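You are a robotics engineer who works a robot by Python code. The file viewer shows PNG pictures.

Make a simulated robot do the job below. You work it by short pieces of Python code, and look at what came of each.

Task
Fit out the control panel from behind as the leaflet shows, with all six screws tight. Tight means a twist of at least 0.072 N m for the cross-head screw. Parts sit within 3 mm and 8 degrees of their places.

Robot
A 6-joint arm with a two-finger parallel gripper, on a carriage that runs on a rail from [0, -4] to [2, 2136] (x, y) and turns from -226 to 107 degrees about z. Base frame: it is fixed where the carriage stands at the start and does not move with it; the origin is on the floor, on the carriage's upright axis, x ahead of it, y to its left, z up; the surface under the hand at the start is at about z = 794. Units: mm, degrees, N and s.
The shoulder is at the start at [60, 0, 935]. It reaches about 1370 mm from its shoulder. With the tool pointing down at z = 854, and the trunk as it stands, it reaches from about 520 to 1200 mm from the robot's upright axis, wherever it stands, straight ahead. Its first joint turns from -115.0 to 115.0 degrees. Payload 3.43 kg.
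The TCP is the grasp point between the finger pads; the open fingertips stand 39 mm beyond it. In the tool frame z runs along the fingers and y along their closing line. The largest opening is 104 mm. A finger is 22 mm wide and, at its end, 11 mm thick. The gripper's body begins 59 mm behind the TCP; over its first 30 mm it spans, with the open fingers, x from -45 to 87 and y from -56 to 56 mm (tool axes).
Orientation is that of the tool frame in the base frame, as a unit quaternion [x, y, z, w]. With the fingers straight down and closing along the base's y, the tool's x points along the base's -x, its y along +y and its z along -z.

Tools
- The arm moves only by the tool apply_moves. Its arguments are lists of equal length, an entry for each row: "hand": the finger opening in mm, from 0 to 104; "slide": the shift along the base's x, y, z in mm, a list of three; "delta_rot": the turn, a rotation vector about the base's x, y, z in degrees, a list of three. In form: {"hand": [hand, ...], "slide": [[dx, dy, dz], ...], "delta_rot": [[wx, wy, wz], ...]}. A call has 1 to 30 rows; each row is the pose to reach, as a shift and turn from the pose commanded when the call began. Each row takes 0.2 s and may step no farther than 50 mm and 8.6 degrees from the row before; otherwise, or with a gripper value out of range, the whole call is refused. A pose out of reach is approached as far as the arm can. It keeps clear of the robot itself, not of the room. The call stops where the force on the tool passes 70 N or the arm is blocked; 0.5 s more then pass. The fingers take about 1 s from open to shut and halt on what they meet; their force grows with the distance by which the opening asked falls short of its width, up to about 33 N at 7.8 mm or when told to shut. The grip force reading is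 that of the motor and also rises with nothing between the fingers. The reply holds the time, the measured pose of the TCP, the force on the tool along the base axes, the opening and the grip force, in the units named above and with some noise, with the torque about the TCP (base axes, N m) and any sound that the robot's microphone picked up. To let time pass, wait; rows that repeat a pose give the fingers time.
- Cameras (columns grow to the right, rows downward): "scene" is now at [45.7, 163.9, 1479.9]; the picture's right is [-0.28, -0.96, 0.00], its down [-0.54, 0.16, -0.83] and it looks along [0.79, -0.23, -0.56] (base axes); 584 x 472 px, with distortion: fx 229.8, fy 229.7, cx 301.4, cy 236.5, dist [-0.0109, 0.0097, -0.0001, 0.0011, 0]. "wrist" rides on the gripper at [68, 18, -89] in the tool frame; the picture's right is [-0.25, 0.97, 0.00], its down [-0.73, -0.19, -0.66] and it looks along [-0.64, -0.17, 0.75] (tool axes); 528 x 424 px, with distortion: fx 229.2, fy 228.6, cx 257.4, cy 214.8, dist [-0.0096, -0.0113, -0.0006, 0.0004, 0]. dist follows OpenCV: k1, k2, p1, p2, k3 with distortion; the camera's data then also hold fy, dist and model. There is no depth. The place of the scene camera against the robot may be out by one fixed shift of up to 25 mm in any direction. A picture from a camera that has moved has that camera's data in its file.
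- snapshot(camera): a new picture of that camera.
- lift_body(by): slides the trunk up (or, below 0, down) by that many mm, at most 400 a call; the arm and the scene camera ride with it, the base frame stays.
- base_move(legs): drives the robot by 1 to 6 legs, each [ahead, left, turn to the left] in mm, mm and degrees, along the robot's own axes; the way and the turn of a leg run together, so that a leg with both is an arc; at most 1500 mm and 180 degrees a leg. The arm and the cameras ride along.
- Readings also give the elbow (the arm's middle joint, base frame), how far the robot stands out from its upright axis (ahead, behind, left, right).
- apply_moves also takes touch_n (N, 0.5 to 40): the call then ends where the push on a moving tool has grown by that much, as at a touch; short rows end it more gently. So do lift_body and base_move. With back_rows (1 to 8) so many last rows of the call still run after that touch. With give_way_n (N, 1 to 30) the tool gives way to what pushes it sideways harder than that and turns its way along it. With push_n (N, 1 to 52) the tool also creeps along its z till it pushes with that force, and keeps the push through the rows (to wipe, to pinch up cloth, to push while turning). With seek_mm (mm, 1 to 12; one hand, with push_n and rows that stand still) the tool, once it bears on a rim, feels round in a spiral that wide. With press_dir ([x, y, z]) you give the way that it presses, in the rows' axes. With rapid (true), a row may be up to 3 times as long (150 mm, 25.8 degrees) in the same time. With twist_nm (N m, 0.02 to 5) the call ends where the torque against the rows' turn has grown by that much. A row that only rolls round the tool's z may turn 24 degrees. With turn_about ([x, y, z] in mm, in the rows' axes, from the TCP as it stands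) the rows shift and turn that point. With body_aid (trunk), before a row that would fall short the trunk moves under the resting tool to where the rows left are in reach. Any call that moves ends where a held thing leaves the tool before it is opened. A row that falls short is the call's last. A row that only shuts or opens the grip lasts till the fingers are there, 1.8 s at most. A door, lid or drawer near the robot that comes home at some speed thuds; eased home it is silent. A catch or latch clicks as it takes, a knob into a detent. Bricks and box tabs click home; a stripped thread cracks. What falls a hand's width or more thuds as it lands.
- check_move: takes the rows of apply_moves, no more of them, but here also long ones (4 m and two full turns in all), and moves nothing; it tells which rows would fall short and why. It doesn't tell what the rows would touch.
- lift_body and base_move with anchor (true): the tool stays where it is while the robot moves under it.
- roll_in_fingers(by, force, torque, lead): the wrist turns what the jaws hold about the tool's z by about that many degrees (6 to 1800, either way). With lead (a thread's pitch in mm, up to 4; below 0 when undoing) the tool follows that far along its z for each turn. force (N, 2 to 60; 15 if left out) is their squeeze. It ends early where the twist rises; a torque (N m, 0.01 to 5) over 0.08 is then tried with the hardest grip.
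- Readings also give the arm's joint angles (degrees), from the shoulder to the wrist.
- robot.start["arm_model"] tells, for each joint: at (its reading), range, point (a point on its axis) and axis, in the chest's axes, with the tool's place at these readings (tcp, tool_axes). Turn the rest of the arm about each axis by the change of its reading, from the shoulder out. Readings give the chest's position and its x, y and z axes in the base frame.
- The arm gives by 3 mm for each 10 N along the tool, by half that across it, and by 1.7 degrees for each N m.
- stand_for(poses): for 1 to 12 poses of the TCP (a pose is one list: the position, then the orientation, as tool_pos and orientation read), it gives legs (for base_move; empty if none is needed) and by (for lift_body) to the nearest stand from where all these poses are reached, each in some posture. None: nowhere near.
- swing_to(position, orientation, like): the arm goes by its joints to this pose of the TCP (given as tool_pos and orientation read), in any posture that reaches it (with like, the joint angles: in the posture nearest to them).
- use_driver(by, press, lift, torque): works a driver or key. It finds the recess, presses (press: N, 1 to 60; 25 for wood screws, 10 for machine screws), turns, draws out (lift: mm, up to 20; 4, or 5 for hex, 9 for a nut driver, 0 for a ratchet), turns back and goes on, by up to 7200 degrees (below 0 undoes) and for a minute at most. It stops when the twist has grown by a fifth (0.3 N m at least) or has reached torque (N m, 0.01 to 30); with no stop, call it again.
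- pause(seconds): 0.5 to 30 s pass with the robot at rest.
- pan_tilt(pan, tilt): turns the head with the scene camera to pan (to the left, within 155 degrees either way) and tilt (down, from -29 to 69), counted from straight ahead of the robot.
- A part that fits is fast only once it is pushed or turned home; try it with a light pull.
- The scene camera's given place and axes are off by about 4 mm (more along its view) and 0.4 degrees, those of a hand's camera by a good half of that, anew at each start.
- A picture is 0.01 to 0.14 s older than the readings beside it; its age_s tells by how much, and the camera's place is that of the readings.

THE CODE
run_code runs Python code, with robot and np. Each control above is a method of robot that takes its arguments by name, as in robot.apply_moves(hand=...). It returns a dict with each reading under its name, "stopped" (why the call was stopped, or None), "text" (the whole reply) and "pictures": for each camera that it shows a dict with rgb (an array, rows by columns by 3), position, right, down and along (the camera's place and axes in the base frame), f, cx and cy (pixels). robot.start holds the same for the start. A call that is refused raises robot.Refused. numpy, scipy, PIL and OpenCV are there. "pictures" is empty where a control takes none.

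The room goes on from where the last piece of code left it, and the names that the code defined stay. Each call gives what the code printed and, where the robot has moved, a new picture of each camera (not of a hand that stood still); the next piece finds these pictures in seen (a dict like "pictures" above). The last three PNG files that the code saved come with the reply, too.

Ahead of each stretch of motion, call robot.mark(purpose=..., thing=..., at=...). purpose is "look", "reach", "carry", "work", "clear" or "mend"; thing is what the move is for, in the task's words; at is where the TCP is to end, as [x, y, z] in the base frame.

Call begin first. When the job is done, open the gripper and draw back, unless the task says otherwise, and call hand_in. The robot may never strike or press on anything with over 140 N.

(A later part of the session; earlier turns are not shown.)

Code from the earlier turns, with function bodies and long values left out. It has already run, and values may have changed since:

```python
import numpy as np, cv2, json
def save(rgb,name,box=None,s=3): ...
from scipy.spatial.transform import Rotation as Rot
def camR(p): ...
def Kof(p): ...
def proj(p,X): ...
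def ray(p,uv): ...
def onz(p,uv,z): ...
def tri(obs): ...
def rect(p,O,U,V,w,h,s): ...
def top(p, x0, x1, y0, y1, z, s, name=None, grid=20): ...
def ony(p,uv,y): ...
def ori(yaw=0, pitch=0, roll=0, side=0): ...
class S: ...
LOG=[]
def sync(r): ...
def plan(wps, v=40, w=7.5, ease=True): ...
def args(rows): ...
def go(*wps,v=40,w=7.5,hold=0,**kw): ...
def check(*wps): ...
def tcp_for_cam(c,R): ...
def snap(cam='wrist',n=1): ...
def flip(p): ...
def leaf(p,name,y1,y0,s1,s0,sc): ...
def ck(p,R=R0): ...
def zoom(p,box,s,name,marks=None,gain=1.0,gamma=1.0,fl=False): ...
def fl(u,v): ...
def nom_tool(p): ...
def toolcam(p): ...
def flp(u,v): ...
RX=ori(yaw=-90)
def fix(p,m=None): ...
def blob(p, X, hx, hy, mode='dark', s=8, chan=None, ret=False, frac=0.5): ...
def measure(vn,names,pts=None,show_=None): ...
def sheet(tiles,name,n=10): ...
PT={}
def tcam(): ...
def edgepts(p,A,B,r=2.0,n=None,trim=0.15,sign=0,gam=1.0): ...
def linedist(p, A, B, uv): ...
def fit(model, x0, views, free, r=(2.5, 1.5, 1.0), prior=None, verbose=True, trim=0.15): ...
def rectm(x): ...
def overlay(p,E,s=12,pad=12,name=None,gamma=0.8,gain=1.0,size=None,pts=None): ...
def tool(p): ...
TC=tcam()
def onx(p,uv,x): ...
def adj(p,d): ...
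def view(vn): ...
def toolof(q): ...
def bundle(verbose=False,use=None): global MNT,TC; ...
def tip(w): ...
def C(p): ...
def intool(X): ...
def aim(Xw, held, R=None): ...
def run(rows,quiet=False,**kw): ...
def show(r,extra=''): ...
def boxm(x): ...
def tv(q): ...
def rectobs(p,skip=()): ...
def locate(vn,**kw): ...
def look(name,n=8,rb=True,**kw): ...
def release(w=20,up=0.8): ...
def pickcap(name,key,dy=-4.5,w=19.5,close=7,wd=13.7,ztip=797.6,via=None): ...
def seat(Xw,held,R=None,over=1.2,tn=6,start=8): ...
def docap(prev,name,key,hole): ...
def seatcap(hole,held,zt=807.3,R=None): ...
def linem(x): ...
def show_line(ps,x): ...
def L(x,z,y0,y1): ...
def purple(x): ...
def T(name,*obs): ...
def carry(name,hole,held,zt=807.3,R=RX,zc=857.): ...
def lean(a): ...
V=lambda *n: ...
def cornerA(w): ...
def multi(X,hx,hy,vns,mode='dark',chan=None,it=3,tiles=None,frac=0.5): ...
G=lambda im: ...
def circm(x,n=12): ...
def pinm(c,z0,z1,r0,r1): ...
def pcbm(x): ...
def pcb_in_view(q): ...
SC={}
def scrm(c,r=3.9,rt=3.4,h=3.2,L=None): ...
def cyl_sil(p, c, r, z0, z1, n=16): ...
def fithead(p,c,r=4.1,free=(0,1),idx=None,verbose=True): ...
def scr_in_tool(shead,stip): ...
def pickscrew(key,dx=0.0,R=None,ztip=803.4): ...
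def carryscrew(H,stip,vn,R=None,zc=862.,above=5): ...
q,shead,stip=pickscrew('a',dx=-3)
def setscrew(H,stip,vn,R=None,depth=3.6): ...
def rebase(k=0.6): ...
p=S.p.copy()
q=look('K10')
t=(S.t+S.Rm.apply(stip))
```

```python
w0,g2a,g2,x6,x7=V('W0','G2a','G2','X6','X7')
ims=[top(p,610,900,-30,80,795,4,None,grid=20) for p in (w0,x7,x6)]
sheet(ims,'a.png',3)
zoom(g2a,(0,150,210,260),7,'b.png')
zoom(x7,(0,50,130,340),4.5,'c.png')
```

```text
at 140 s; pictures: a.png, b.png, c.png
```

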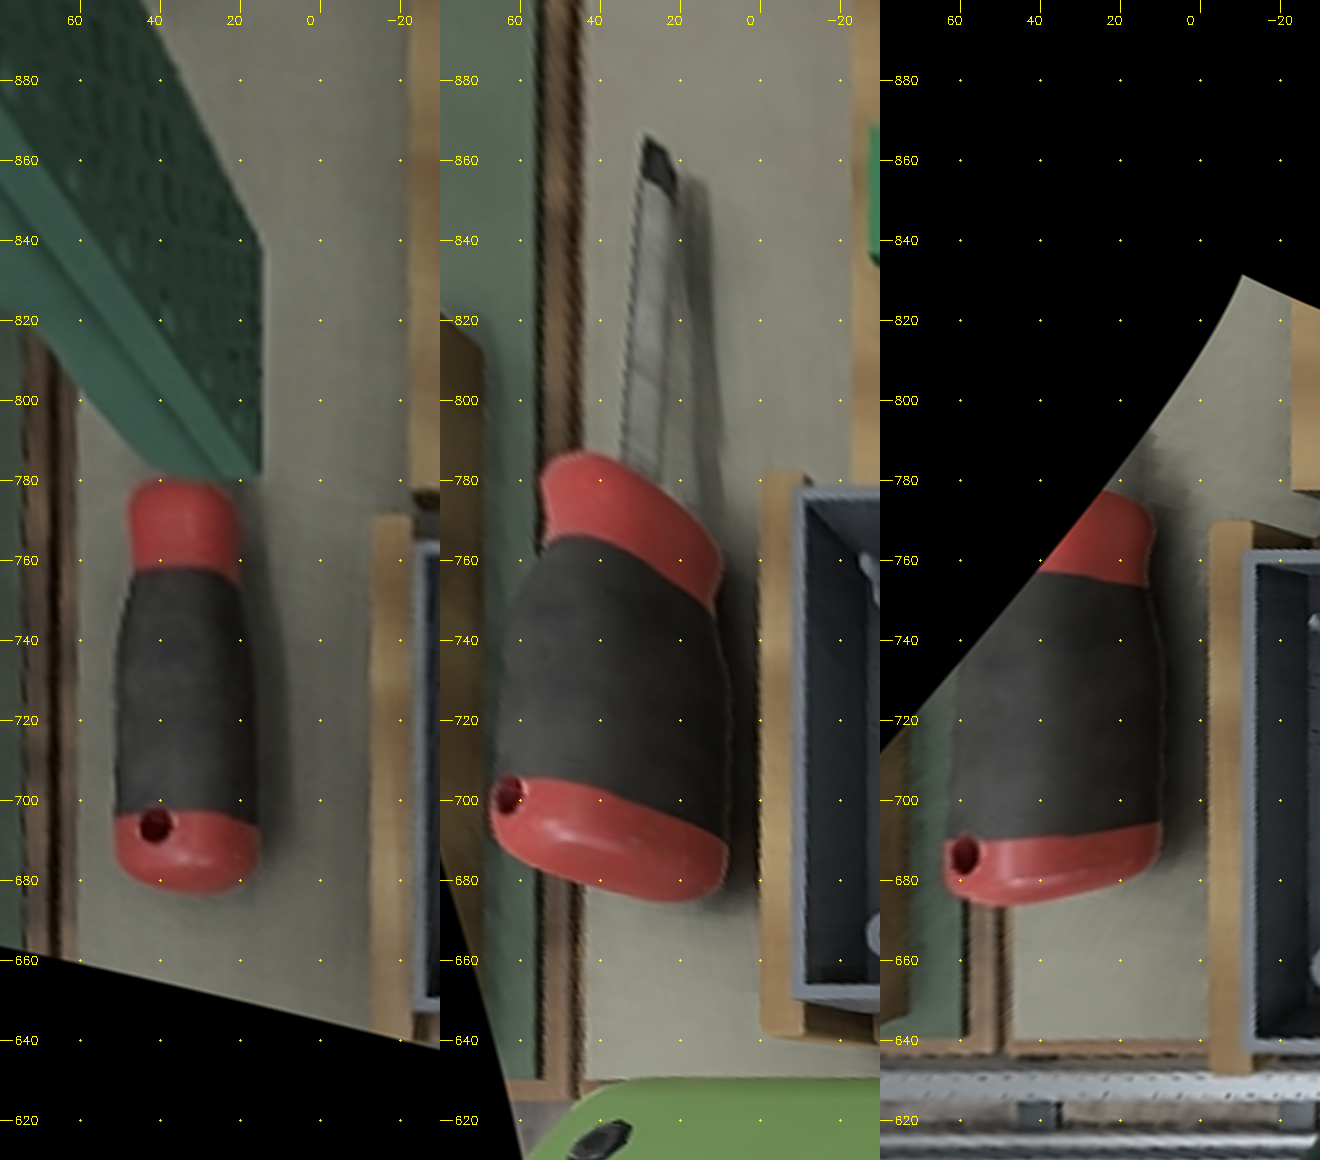

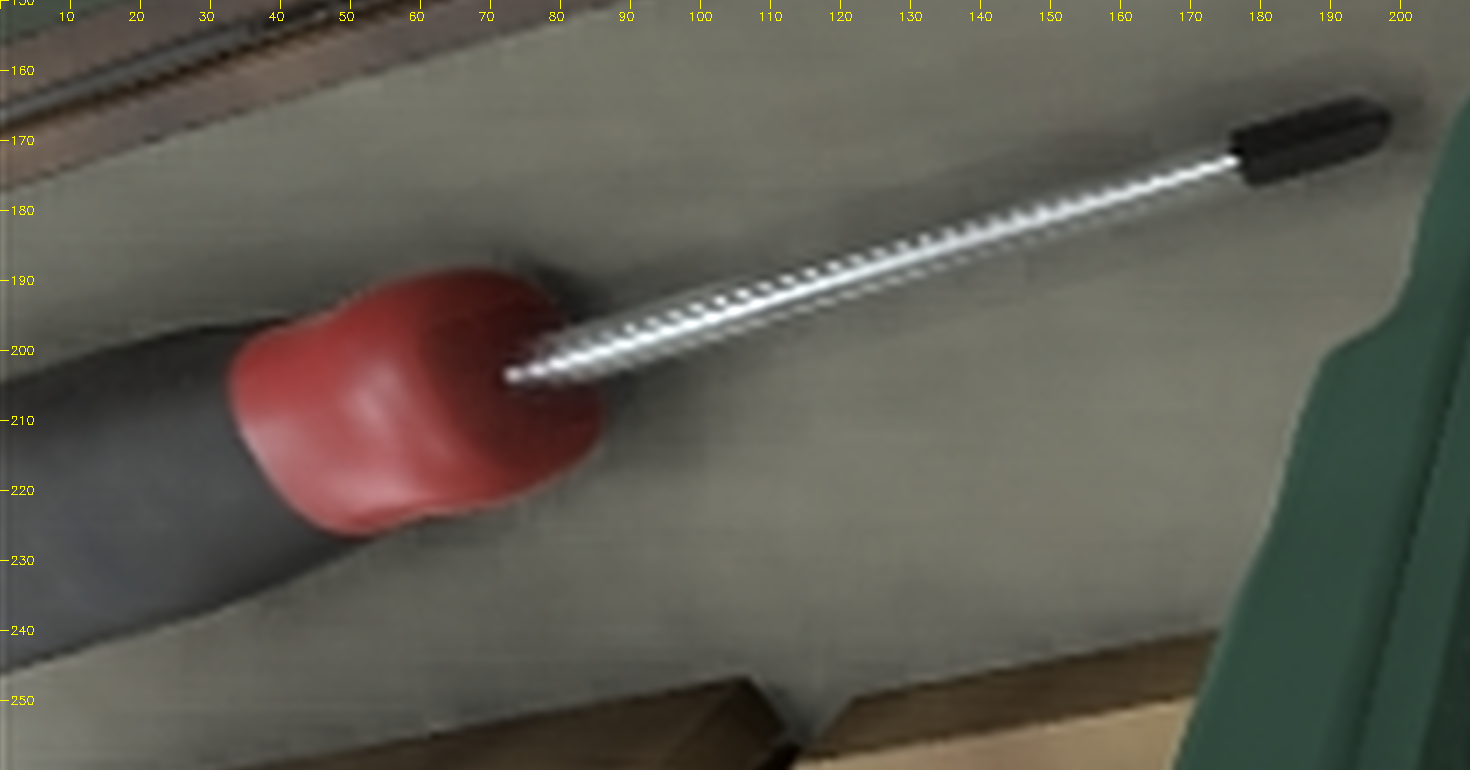

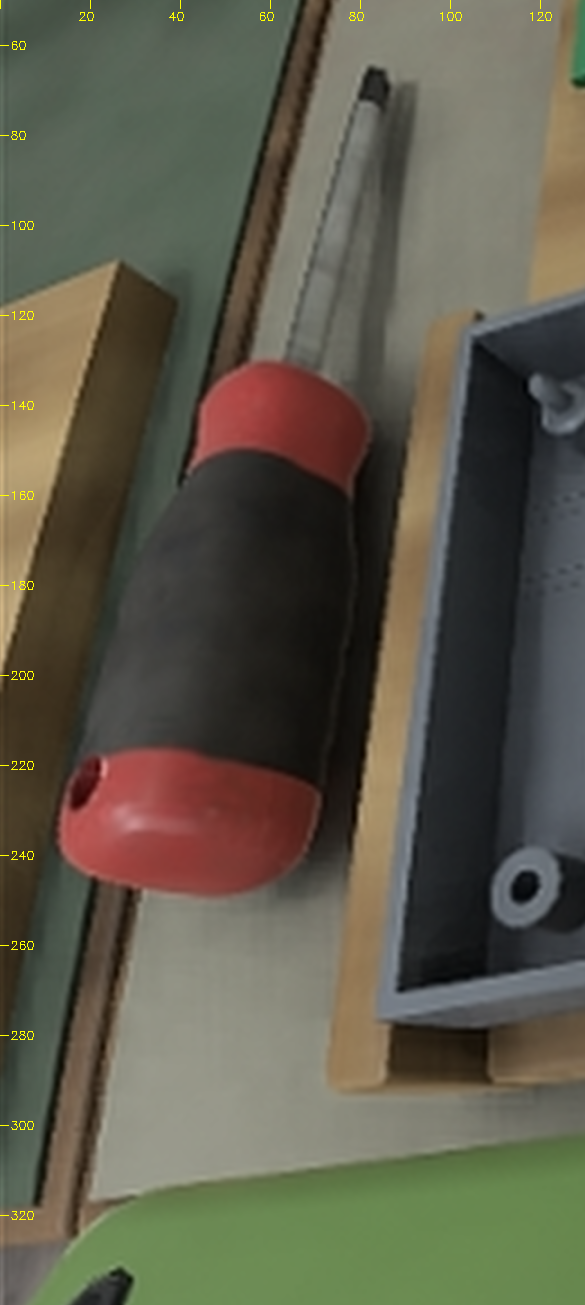

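```python
T('tip',(g2a,(198.7,167)),(x7,(83.5,64.7)))
T('black start',(g2a,(177,172.7)),(x7,(82.5,72.5)))
def planeof(p,u1,u2):
    d=ray(p,[u1,u2]); n=np.cross(d[0],d[1]); return n/np.linalg.norm(n),p['position']
n1,c1=planeof(g2a,(80,201.5),(190,168.8)); n2,c2=planeof(x7,(67.3,130),(83.2,67))
ax=np.cross(n1,n2); ax*=np.sign(ax[0])/np.linalg.norm(ax); print('axis',ax.round(4),np.degrees(np.arcsin(ax[1:])).round(2))
for x in (676,700,780,885):
    yz=np.linalg.solve(np.array([n1[1:],n2[1:]]),[n1@c1-n1[0]*x,n2@c2-n2[0]*x]); print(x,yz.round(1))
T('hole',(w0,(369,40.7)),(x7,(19.5,224)),(x6,(37.5,234.5)))
T('bench corner',(x7,(15.5,325)),(x6,(72.5,282)))
print(onz(x7,[(5,326),(15,325)],780).round(1),onz(w0,[(150,44.5),(250,8)],780).round(1))
T('cradle L near top',(x7,(73.5,291)),(x6,(130,277.5)))
for yy in (785,795,800): print(yy,onz(w0,[(347,38),(377.5,35),(347.5,75),(375,75)],yy).round(1).tolist())
```

```text
tip [881.3  38.4 786.5] err 0.2
black start [866.   37.2 787.7] err 2.1
axis [ 0.998   0.034  -0.0535] [ 1.95 -3.06]
676 [ 31.8 796.8]
700 [ 32.6 795.6]
780 [ 35.4 791.3]
885 [ 38.9 785.7]
hole [691.6  36.4 809.9] err 0.7
bench corner [625.2  81.4 774.1] err 2.0
[[625.3  81.7 780. ]
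 [625.3  70.5 780. ]] [[ 630.7 -219.7  780. ]
 [ 629.6  -88.3  780. ]]
cradle L near top [640.4 -15.3 806.9] err 0.2
785 [[686.2, 19.2, 785.0], [691.9, 55.6, 785.0], [727.5, 19.2, 785.0], [736.4, 55.0, 785.0]]
795 [[684.9, 16.3, 795.0], [690.4, 51.7, 795.0], [725.0, 16.3, 795.0], [733.6, 51.1, 795.0]]
800 [[684.2, 14.8, 800.0], [689.7, 49.7, 800.0], [723.8, 14.9, 800.0], [732.3, 49.1, 800.0]]
at 140 s; pictures: none, as the robot has not moved
```

```python
AX=np.array([0.998,0.034,-0.0535]); AX/=np.linalg.norm(AX); A0=np.array([676,31.8,796.8])
xt=np.array([0,0,1.])-AX*AX[2]; xt/=np.linalg.norm(xt)
RD=Rot.from_matrix(np.array([xt,np.cross(AX,xt),AX]).T)
for s in (3,-45):
    print(s); check(([720,-110,880],RX,42),([640,20,870],lean(50),42),(A0+AX*s+[0,0,30],RD,42),(A0+AX*s,RD,42))
print(onz(TC,[(257,283),(100,305),(400,264),(30,316),(500,249)],-59).round(1))
print(robot.stand_for(poses=[[*(A0+AX*s),*RD.as_quat()] for s in (3,-45)])['text'])
```

```text
3
would fall short: row 5, 6 (row 5: joint 3 at its end (1 is at the shoulder); short by 59.0 mm and 41.0 degrees; the last pose is in reach with the trunk moved by 50.0 mm; with body_aid the robot looks for a place from which the rows are in reach)
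-45
would fall short: row 5, 6 (row 5: joint 3 at its end (1 is at the shoulder); short by 44.0 mm and 41.0 degrees; the last pose is in reach with the trunk moved by -400.0 mm; with body_aid the robot looks for a place from which the rows are in reach)
[[ 20.3   6.3 -59. ]
 [ 20.2 -33.6 -59. ]
 [ 19.6  35.1 -59. ]
 [ 19.1 -57.9 -59. ]
 [ 19.3  53.1 -59. ]]
legs: [[-41.4, 74.0, 0.0]]
by: 0.0
at 140 s; pictures: scene, wrist
```

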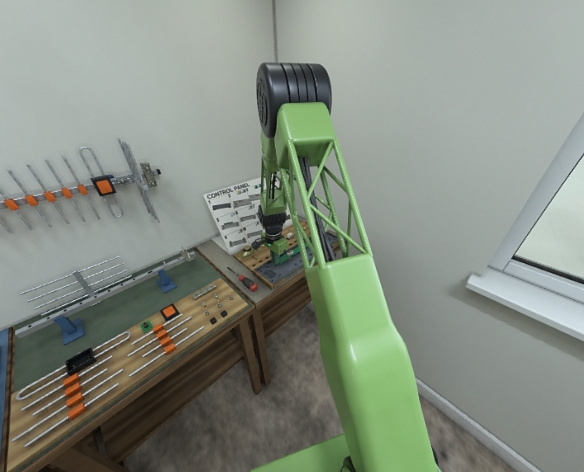

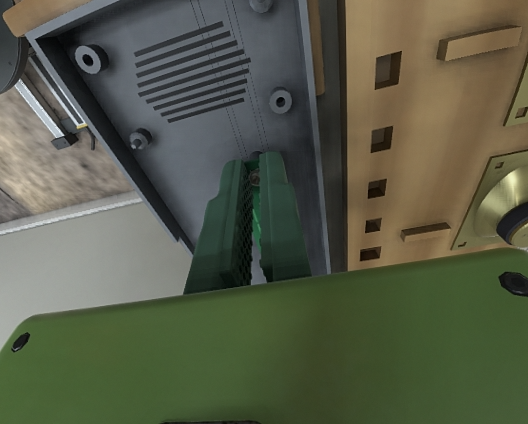

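```python
robot.mark(purpose='clear',thing='screw',at=[722.6,-110,868])
r=go((S.p+[0,0,0.9],None,15.5),hold=1)
r=go((S.p+[0,0,10],None,None,10),(S.p+[0,0,26],None,20))
q=look('K11'); 
for z in (822,820.8,819): print(z,fithead(q,[722.8,-113,z],r=4.5,verbose=False).round(2))
zoom(q,(228,125,283,180),10,'a.png',gamma=0.7)
robot.mark(purpose='reach',thing='screwdriver',at=[679,32,797])
r=robot.lift_body(by=60); S.last=r; show(r)
r=robot.base_move(legs=[[-29.5,52.2,-4]]); S.last=r; print(r['text']); sync(r)
```

```text
t 140.3 pos [723.5, -110.1, 841.6] cmd [ 722.6 -110.1  841.4] F [0.6, 0.9, 0.1] M [-0.02, 0.02, -0.03] w 15.6 gf 0.1
 t 141.4 pos [721.2, -109.1, 867.0] cmd [ 722.6 -110.1  867.4] F [0.7, -0.7, -0.2] M [-0.01, 0.0, -0.02] w 20.0 gf 0.0
[] K11 feat ['bLF', 'bLN', 't1', 'e5', 'e2', 'e7', 'e3', 'e4'] rms 0.14 tool [ 722.61 -110.17  867.22] off [ 0.01 -0.08 -0.19] rot off [ 0.   -0.    0.05]
822 [ 722.98 -112.33  822.      4.5 ]
820.8 [ 722.84 -112.92  820.8     4.5 ]
819 [ 722.63 -113.82  819.      4.5 ]
 t 142.7 pos [722.9, -110.2, 926.7] cmd [ 722.6 -110.1  867.3] F [-0.3, 0.4, 0.1] M [0.02, 0.04, 0.0] w 20.0 gf 0.1
t: 143.9
tool_pos: [696.6, -101.9, 926.7]
orientation: [0.732, 0.681, 0.0, 0.003]
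wrist_force: [0.4, 0.1, 0.0]
moment: [-0.01, 0.01, 0.0]
grip_width: 20.0
gripper_force: 0.1
joint angles: [-3.8, 38.1, 0.0, 110.4, -0.3, 31.2, 64.8]
elbow: [455.6, 39.6, 1510.2]
trunk travel left (down, up): [-610.0, 380.0]
robot x, y, heading: [-1.2, 298.2, -33.2]
stands out: [862.0, 1249.0, 1801.0, 519.0]
chest position: [1.2, 299.4, 996.4]
chest axes: [[0.8349, -0.5504, -0.0001], [0.5504, 0.8349, 0.0], [0.0001, 0.0, 1.0]]
head pan, tilt: [-16.3, 34.3]
at 144 s; pictures: scene, wrist, a.png
```

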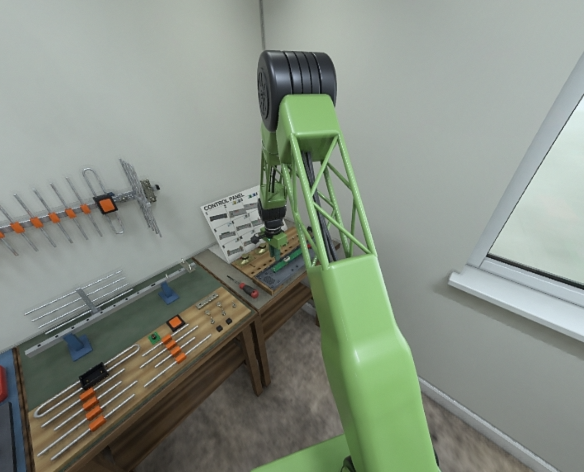

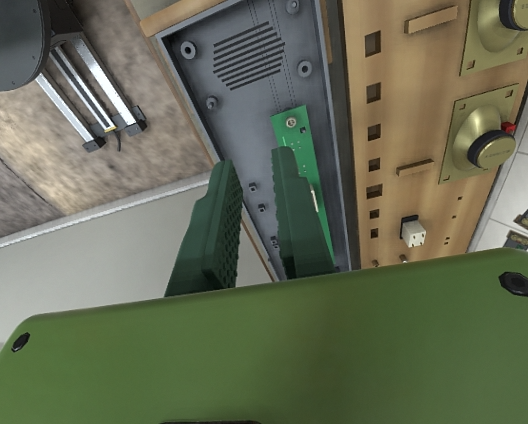

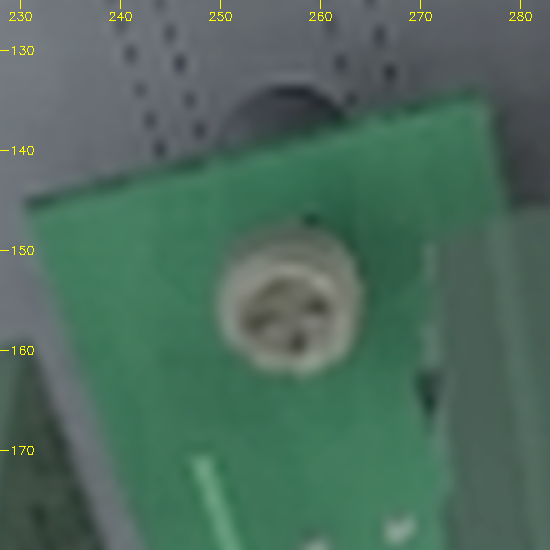

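```python
q=look('D0',rb=False); rebase(1.0)
pre=A0+AX*(-36)+[0,0,6]
wps=[([645,20,860],Rot.from_rotvec((RD*S.R.inv()).as_rotvec()*0.85)*S.R,44),(pre,RD,44)]
rows=plan(wps,45,8.2); print(len(rows),robot.check_move(**args(rows))['text'])
check((wps[0]),(pre,RD,44),(A0+AX*(-38),RD,44),(A0+AX*3,RD,44))
```

```text
[] D0 feat ['bLF', 'bLN', 't1', 't2', 't3', 'e5', 'e2', 'e7', 'j1', 'j2', 'e3', 'e4', 'e8'] rms 0.12 tool [ 696.12 -101.73  927.19] off [-0.48  0.17  0.49] rot off [0.01 0.06 0.08]
15 every row is in reach
every row is in reach
at 144 s; pictures: scene, wrist
```

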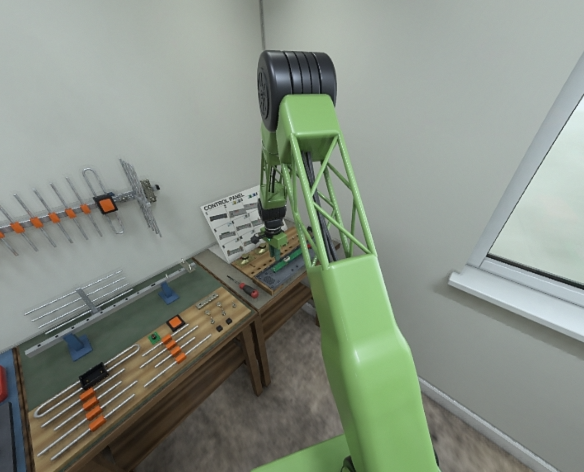

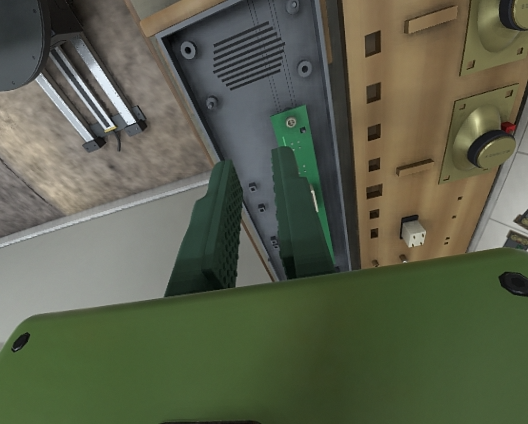

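```python
r=run(rows)
q=look('D1')
def drv(x,ss=(10,30,50)):
    o=np.array([676,x[0],x[1]]); ax=np.array([1,np.tan(np.radians(x[2])),np.tan(np.radians(x[3]))]); ax/=np.linalg.norm(ax)
    return o,ax
E=[(A0,A0+AX*205)]+[(A0+AX*8+[0,s*16.5,0],A0+AX*60+[0,s*16.5,0]) for s in (1,-1)]
overlay(q,E,size=900,pad=40,name='a.png')
```

```text
t 147.7 pos [639.9, 31.7, 803.8] cmd [640.1  30.6 804.7] F [0.2, -1.2, 0.6] M [-0.04, -0.03, 0.03] w 43.9 gf 0.0
[] D1 feat ['bLF', 'bLN'] rms 0.02 tool [639.86  30.44 803.88] off [-0.21 -0.14 -0.84] rot off [0.14 0.03 0.15]
at 148 s; pictures: scene, wrist, a.png
```

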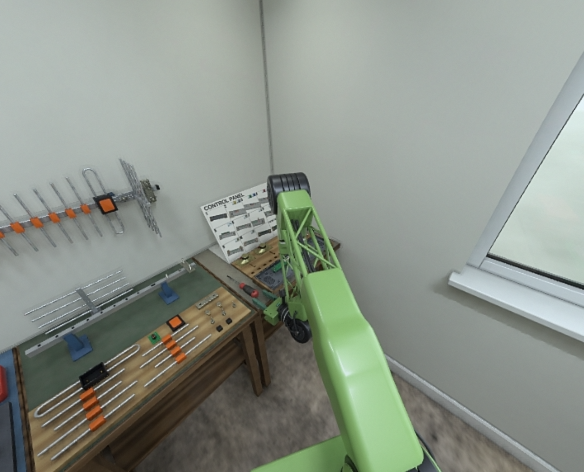

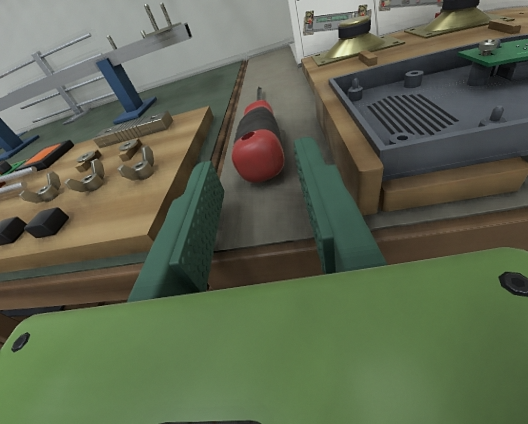

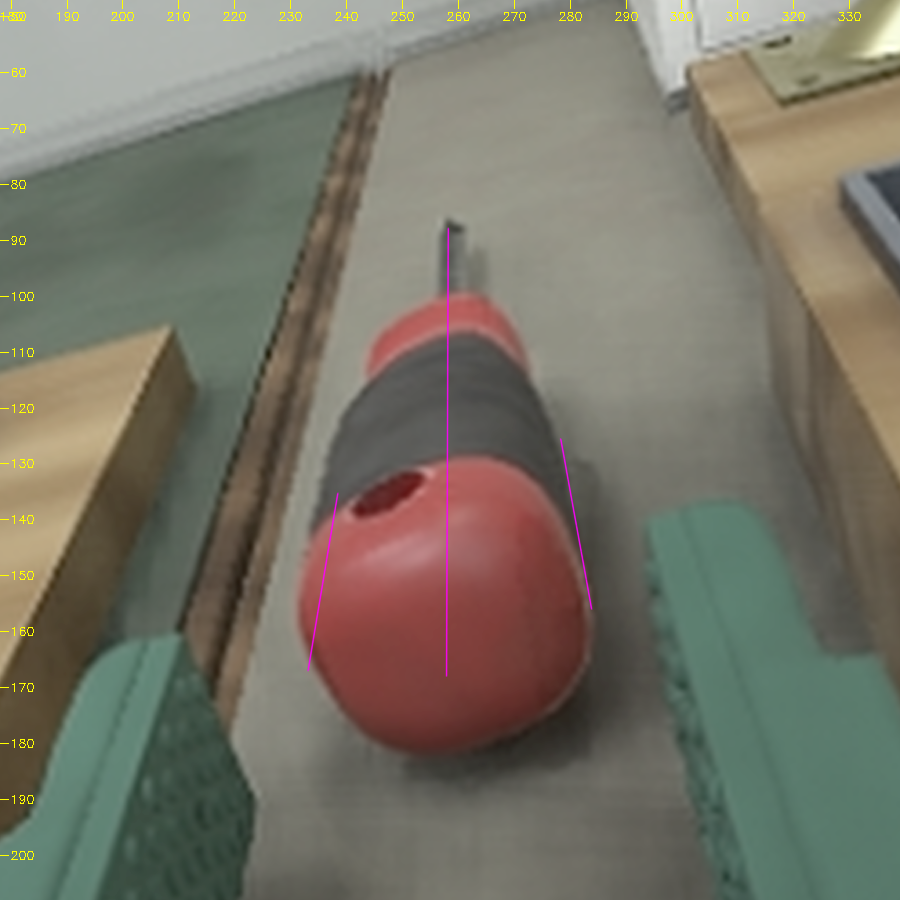

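```python
print(onz(q,[(260,247),(260,258),(260,268)],780).round(1))
e=A0+AX*2
r=go((A0+AX*(-28),RD,44,10),(e,RD,44,10),touch_n=6)
r=go((None,None,0))
q=look('D2')
overlay(q,E,size=700,pad=40,name='a.png')
```

```text
[[629.3  34.  780. ]
 [622.6  33.9 780. ]
 [616.9  33.9 780. ]]
 t 149.8 pos [677.8, 34.3, 797.4] cmd [678.   31.9 796.7] F [0.1, 0.2, 0.7] M [-0.01, 0.02, -0.01] w 43.9 gf 0.0
 t 150.6 pos [677.9, 34.3, 797.5] cmd [678.   31.9 796.7] F [1.4, 1.0, 0.9] M [0.02, 0.01, 0.01] w 33.8 gf 32.6
    mean force: [0.27, 0.14, -0.15]
[] D2 feat ['bLF', 'bLN'] rms 0.06 tool [677.67  32.98 797.58] off [-0.33  1.11  0.89] rot off [ 0.13  0.1  -0.36]
at 151 s; pictures: scene, wrist, a.png
```

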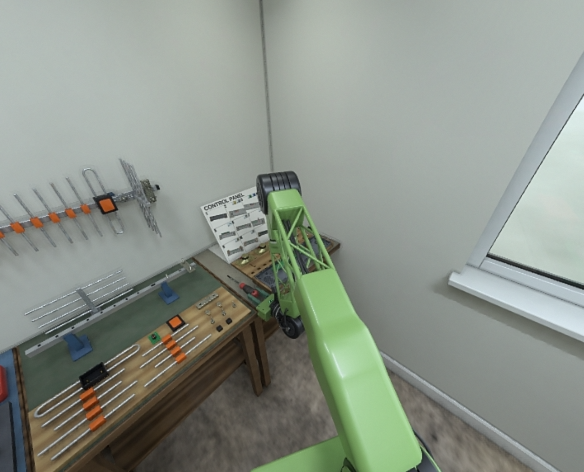

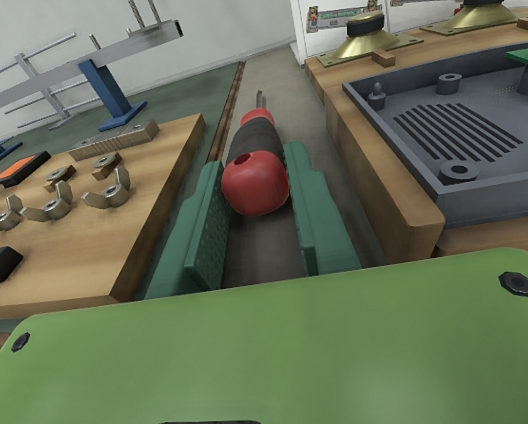

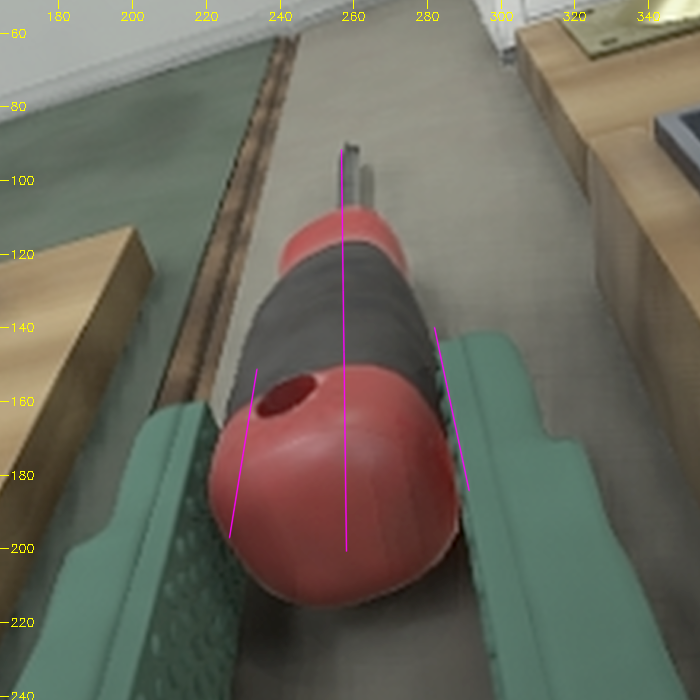

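```python
robot.mark(purpose='work',thing='screwdriver',at=[643,31.5,797.5])
p=S.p.copy(); back=-35*np.array([0.9994,0.034,0])
r=go((p+back*0.2+[0,0,0.7],None,None),(p+back*0.8+[0,0,0.7],None,None,14),(p+back,None,None))
r=go((None,None,42))
q=look('D3')
A1=A0+back+[0,0.8,0]
E=[(A1,A1+AX*205)]+[(A1+AX*8+[0,s*16.9,0],A1+AX*60+[0,s*16.9,0]) for s in (1,-1)]
overlay(q,E,size=700,pad=40,name='a.png')
```

```text
t 151.8 pos [644.0, 32.7, 797.4] cmd [642.8  31.3 797.2] F [0.4, 0.1, 3.7] M [0.0, -0.15, -0.02] w 33.8 gf 32.8
 t 152.3 pos [643.8, 32.7, 797.6] cmd [642.8  31.3 797.2] F [-0.4, 0.3, 0.9] M [-0.02, -0.01, 0.0] w 42.4 gf 0.0
    mean force: [0.41, -0.37, 0.97]
[] D3 feat ['bLF', 'bLN'] rms 0.07 tool [642.9   31.36 797.21] off [ 0.08  0.02 -0.02] rot off [-0.24  0.05 -0.17]
at 152 s; pictures: scene, wrist, a.png
```

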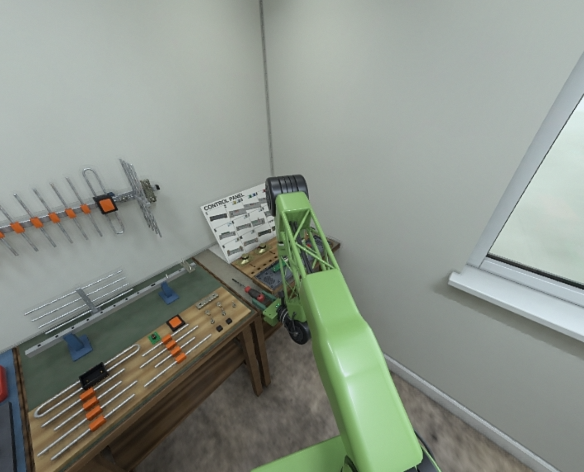

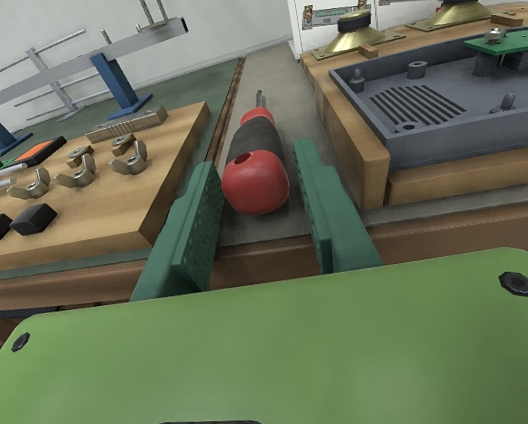

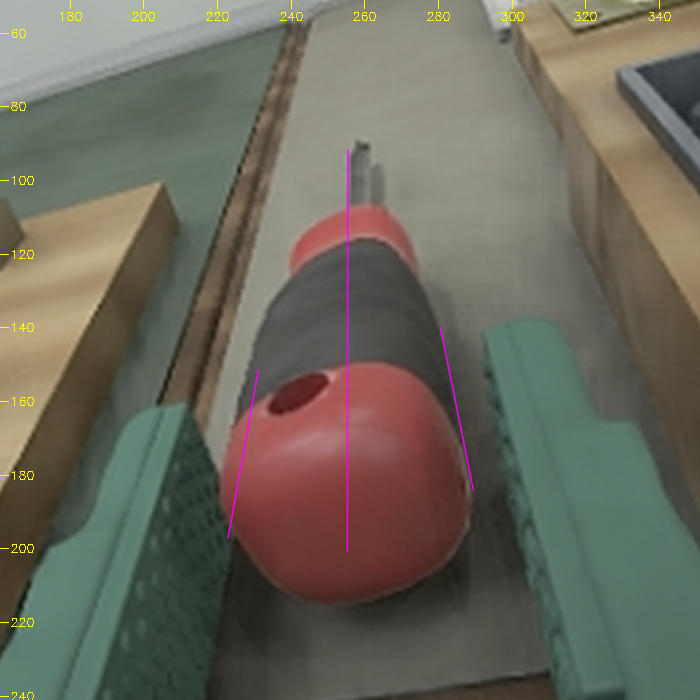

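```python
tp=onx(q,[(259.2,90.2)],846.3)[0]; print(tp)
A1=np.array([641,31.4,796.9]); AX1=np.array([846.3,tp[1],786.8])-A1; AX1/=np.linalg.norm(AX1)
def Rax(ax):
    xt=np.array([0,0,1.])-ax*ax[2]; xt/=np.linalg.norm(xt); return Rot.from_matrix(np.array([xt,np.cross(ax,xt),ax]).T)
RD1=Rax(AX1); DG=A1+AX1*37; print(DG)
robot.mark(purpose='reach',thing='screwdriver',at=[float(x) for x in DG])
r=go((DG,RD1,42,9),touch_n=6)
r=go((None,None,0))
q=look('D4'); DG_t,DG_R=S.t.copy(),S.Rm
zoom(q,(225,75,295,135),12,'a.png',marks=proj(TC,[[0,0,168.5],[0,0,120]]))
print(proj(TC,[[0,0,168.5],[0,0,120]]))
```

```text
[846.3         33.91280555 785.97406678]
[677.95254487  31.85228719 795.08207159]
 t 154.2 pos [678.5, 31.3, 794.9] cmd [678.   31.9 795.1] F [0.0, 0.6, 0.1] M [-0.02, 0.03, -0.02] w 42.4 gf 0.0
 t 154.9 pos [678.7, 31.3, 794.7] cmd [678.   31.9 795.1] F [0.5, 0.5, -0.4] M [-0.04, 0.0, 0.03] w 34.0 gf 32.8
    mean force: [0.22, -0.23, 0.31]
[] D4 feat ['bLF', 'bLN'] rms 0.04 tool [677.6   31.23 795.07] off [-0.35 -0.62 -0.01] rot off [ 0.14 -0.07 -0.01]
[[256.574148    99.34169028]
 [256.3639089  114.61457643]]
at 155 s; pictures: scene, wrist, a.png
```

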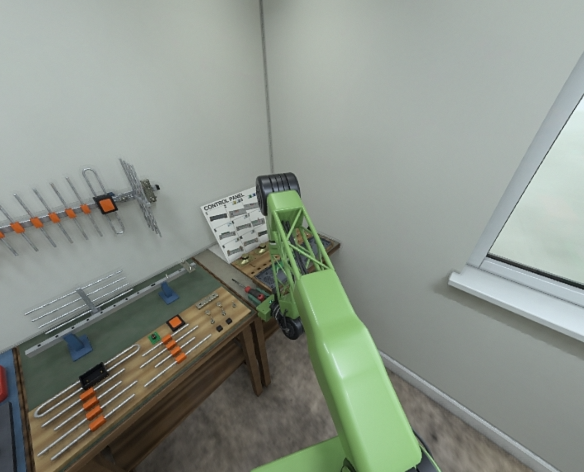

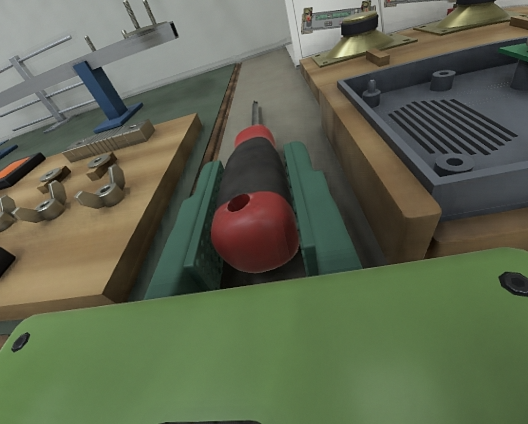

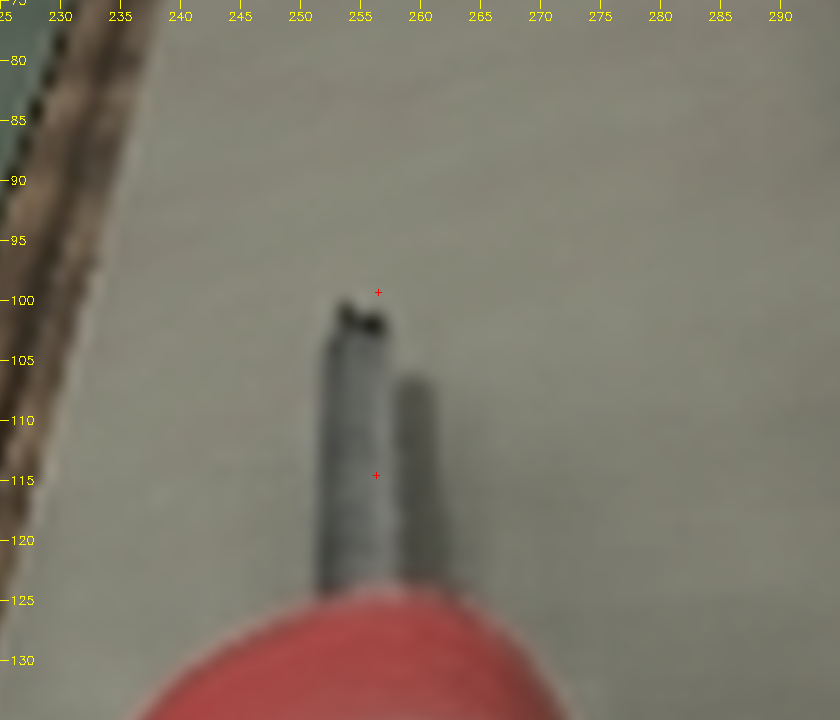

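```python
print(onx(q,[(254.7,102),(254.7,100.7)],846.3).round(1),onz(TC,[(254.7,102),(254.7,100.7)],168.5).round(1))
robot.mark(purpose='carry',thing='screwdriver',at=[722.8,-113,996])
r=go((S.p+[-1,0,12],None,None,12))
q=look('D5')
zoom(q,(225,75,295,135),12,'a.png',marks=proj(TC,[[0,0,168.5],[0,0,120]]))
RV0=ori(yaw=-90)
wps=[([680,25,870],Rot.from_rotvec((RV0*S.R.inv()).as_rotvec()*0.12)*S.R,0),([722.8,-100,1012],RV0,0)]
rows=plan(wps,40,8.2); print(len(rows),robot.check_move(**args(rows))['text'])
print([np.round(p+R.apply([0,0,168.5])).tolist() for p,R,h in rows])
```

```text
[[846.3  35.9 784.9]
 [846.3  35.5 786.1]] [[ -2.   -2.5 168.5]
 [ -0.8  -2.2 168.5]]
 t 155.7 pos [676.7, 32.0, 807.7] cmd [676.7  31.5 807.1] F [0.3, -0.4, -0.9] M [-0.02, 0.03, 0.02] w 34.0 gf 32.4
[] D5 feat ['bLF', 'bLN'] rms 0.02 tool [676.32  31.06 806.81] off [-0.42 -0.42 -0.26] rot off [0.12 0.03 0.01]
15 every row is in reach
[[845.0, 42.0, 818.0], [843.0, 49.0, 837.0], [841.0, 49.0, 833.0], [837.0, 48.0, 828.0], [831.0, 45.0, 824.0], [823.0, 39.0, 820.0], [814.0, 32.0, 817.0], [804.0, 22.0, 815.0], [793.0, 11.0, 814.0], [781.0, -3.0, 814.0], [769.0, -19.0, 816.0], [757.0, -37.0, 820.0], [745.0, -56.0, 826.0], [733.0, -78.0, 834.0], [723.0, -100.0, 844.0]]
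at 156 s; pictures: scene, wrist, a.png
```

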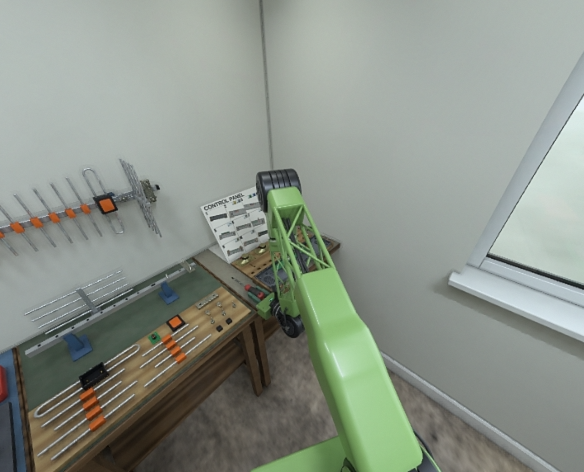

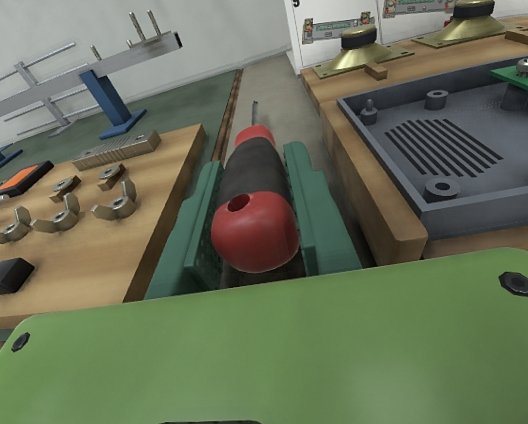

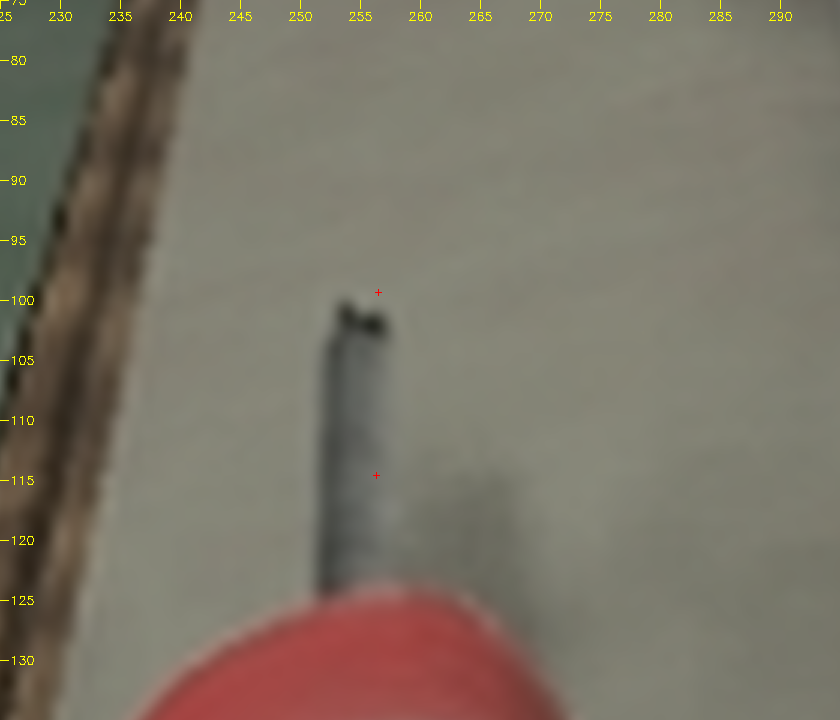

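```python
dtip=np.array([-0.6,-2.2,168.5])
def tipway(pts,R1,fr,n):
    # tip through pts while the hand turns from S.R to R1; fr: share of the turn done at each point
    rv=(R1*S.R.inv()).as_rotvec(); P=[S.p+S.R.apply(dtip)]+[np.array(p,float) for p in pts]; F=[0]+list(fr); w=[]
    for i,k in enumerate(n):
        for s in np.arange(1,k+1)/k:
            R=Rot.from_rotvec(rv*(F[i]+(F[i+1]-F[i])*s))*S.R; w.append((P[i]+(P[i+1]-P[i])*s-R.apply(dtip),R,S.h))
    return plan(w,48,8.5)
rows=tipway([[838,34,850],[724,-110,850],[722.84,-112.95,828]],RV0,[0.08,0.97,1],[2,13,2])
print(len(rows),robot.check_move(**args(rows))['text'])
r=run(rows)
q=look('D6'); print('tip',(S.t+S.Rm.apply(dtip)).round(2))
zoom(q,(235,80,280,120),20,'a.png',marks=proj(q,[S.t+S.Rm.apply(dtip),[722.84,-112.95,820.8]]))
```

```text
17 every row is in reach
 t 159.6 pos [725.1, -112.1, 996.8] cmd [ 725.  -112.4  996.5] F [0.1, -0.3, -1.0] M [0.03, -0.02, -0.01] w 33.6 gf 32.8
[] D6 feat ['bLF', 'bLN', 't1', 't2', 'e5', 'e2', 'e3', 'e4'] rms 0.1 tool [ 725.51 -112.74  997.25] off [ 0.47 -0.39  0.75] rot off [0.18 0.23 0.34]
tip [ 722.63 -112.83  828.76]
at 160 s; pictures: scene, wrist, a.png
```

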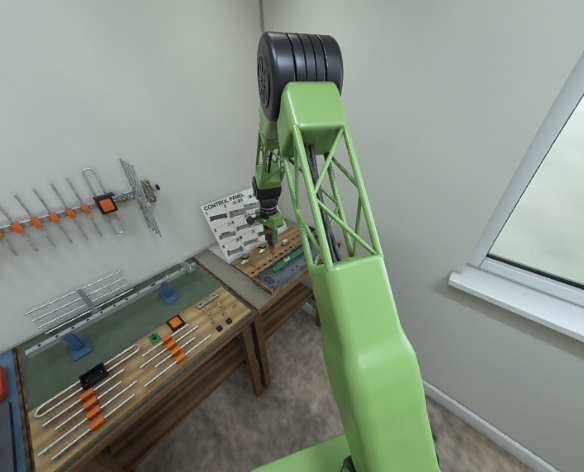

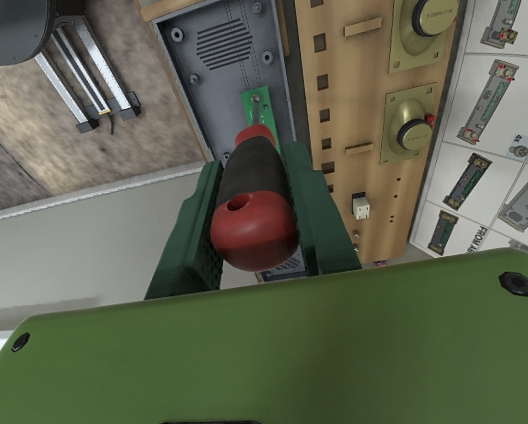

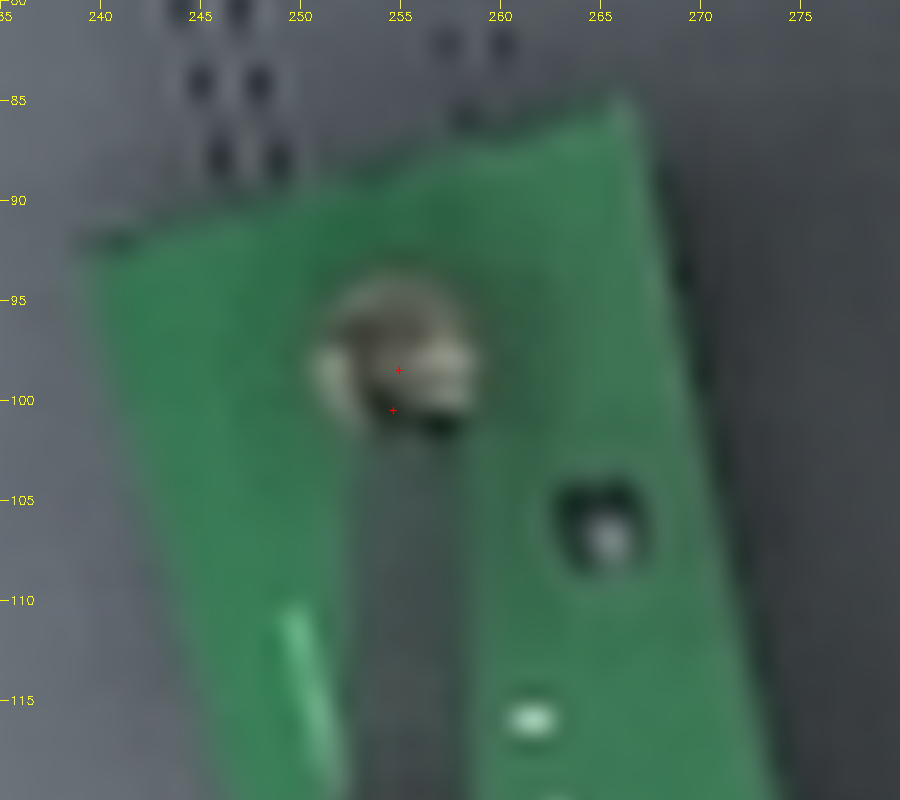

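```python
dtip=np.array([-0.3,-1.6,168.5])
robot.mark(purpose='work',thing='left circuit board screw',at=[725,-112.7,983])
r=robot.use_driver(by=3000,press=10,lift=4,torque=0.13); S.last=r; LOG.append(r); print(r['text']); sync(r)
q=look('D7',rb=False); rebase(1.0); print('tip',(S.t+S.Rm.apply(dtip)).round(2),S.Rm.apply([0,0,1]).round(3))
zoom(q,(230,75,285,125),16,'a.png',marks=proj(q,[S.t+S.Rm.apply(dtip),[722.84,-112.95,817.3]]))
```

```text
t: 215.0
tool_pos: [723.1, -115.1, 991.4]
orientation: [0.969, 0.248, 0.001, -0.003]
wrist_force: [-0.7, -0.4, 0.1]
moment: [-0.01, 0.0, 0.01]
grip_width: 33.6
gripper_force: 32.6
joint angles: [-3.9, 35.8, 0.0, 104.2, 0.5, 40.1, 121.4]
elbow: [433.1, 49.9, 1528.6]
trunk travel left (down, up): [-610.0, 380.0]
robot x, y, heading: [-1.2, 298.5, -33.2]
stands out: [904.0, 1249.0, 1801.0, 519.0]
chest position: [1.0, 299.7, 996.4]
chest axes: [[0.8348, -0.5505, 0.0001], [0.5505, 0.8348, 0.0001], [-0.0001, 0.0, 1.0]]
head pan, tilt: [-16.3, 34.3]
turned: 798.0
[] D7 feat ['bRR', 'bRN', 'bLF', 'bLN', 'sF', 'sN', 'e5', 'e7', 'j4', 'e4', 'e8'] rms 0.09 tool [ 723.32 -113.86  991.41] off [0.22 1.24 0.01] rot off [-0.05 -0.08 -0.03]
tip [ 722.59 -111.68  822.92] [ 0.002  0.005 -1.   ]
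at 215 s; pictures: scene, wrist, a.png
```

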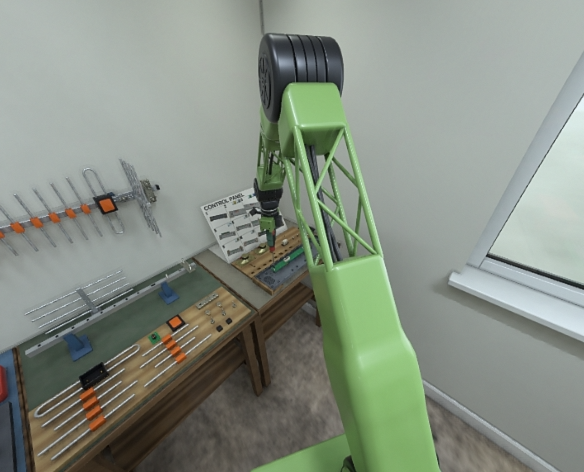

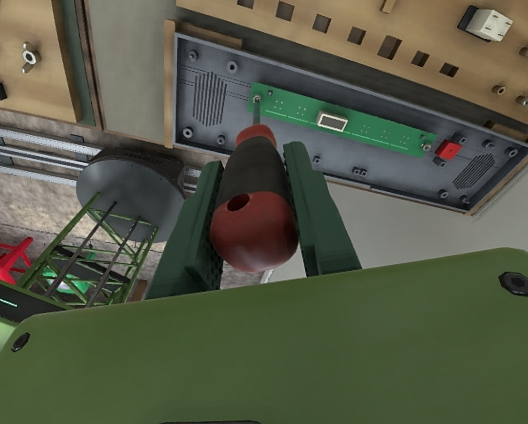

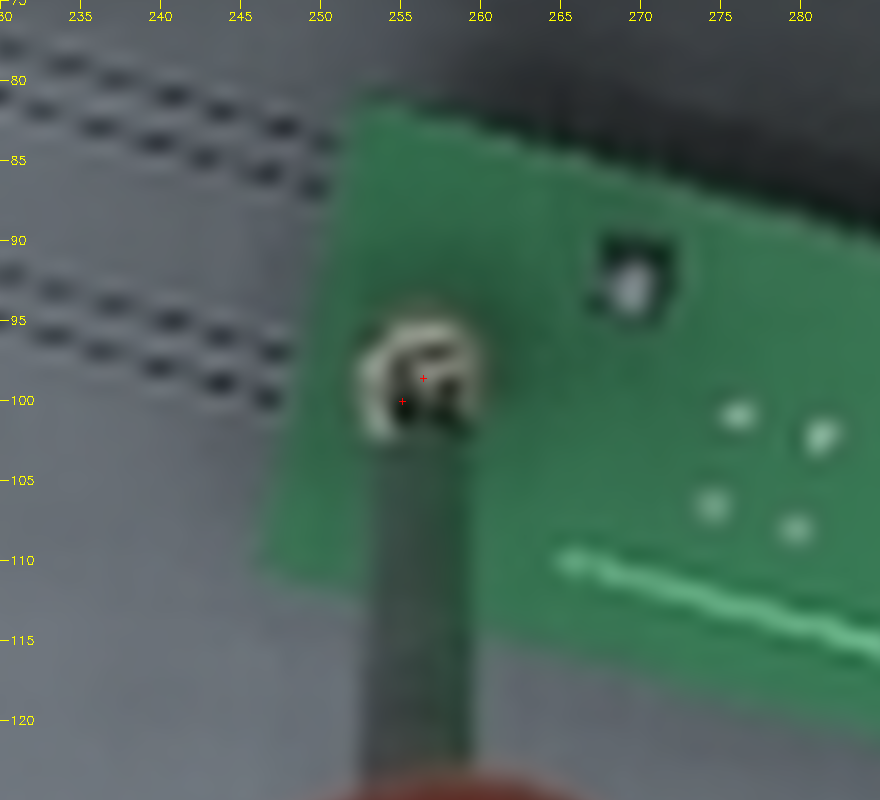

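```python
print(r['stopped'])
dtip=np.array([-0.3,-0.6,168.5])
r=robot.use_driver(by=3000,press=10,lift=4,torque=0.13); S.last=r; LOG.append(r); show(r); print(r['stopped'],r['joint angles']); sync(r)
q=look('D8',rb=False); rebase(1.0); print('tip',(S.t+S.Rm.apply(dtip)).round(2),S.Rm.apply([0,0,1]).round(3))
zoom(q,(230,75,285,125),16,'a.png',marks=proj(q,[S.t+S.Rm.apply(dtip),[722.84,-112.95,817.3]]))
```

```text
None
 t 251.3 pos [723.2, -113.9, 984.1] cmd [ 723.3 -113.9  991.4] F [-0.1, 0.5, -0.2] M [0.07, 0.01, 0.01] w 33.3 gf 33.2
    turned: 693.0 | stopped: the twist has grown
the twist has grown [-3.9, 36.2, 0.0, 104.4, 0.6, 39.6, 82.9]
[] D8 feat ['bLF', 'bLN', 't1', 't2', 't3', 'e5', 'e7', 'e3', 'e4', 'e8'] rms 0.08 tool [ 723.21 -113.31  984.13] off [0.01 0.59 0.03] rot off [-0.13 -0.13  0.01]
tip [ 722.73 -112.23  815.64] [ 0.001  0.007 -1.   ]
at 251 s; pictures: scene, wrist, a.png
```

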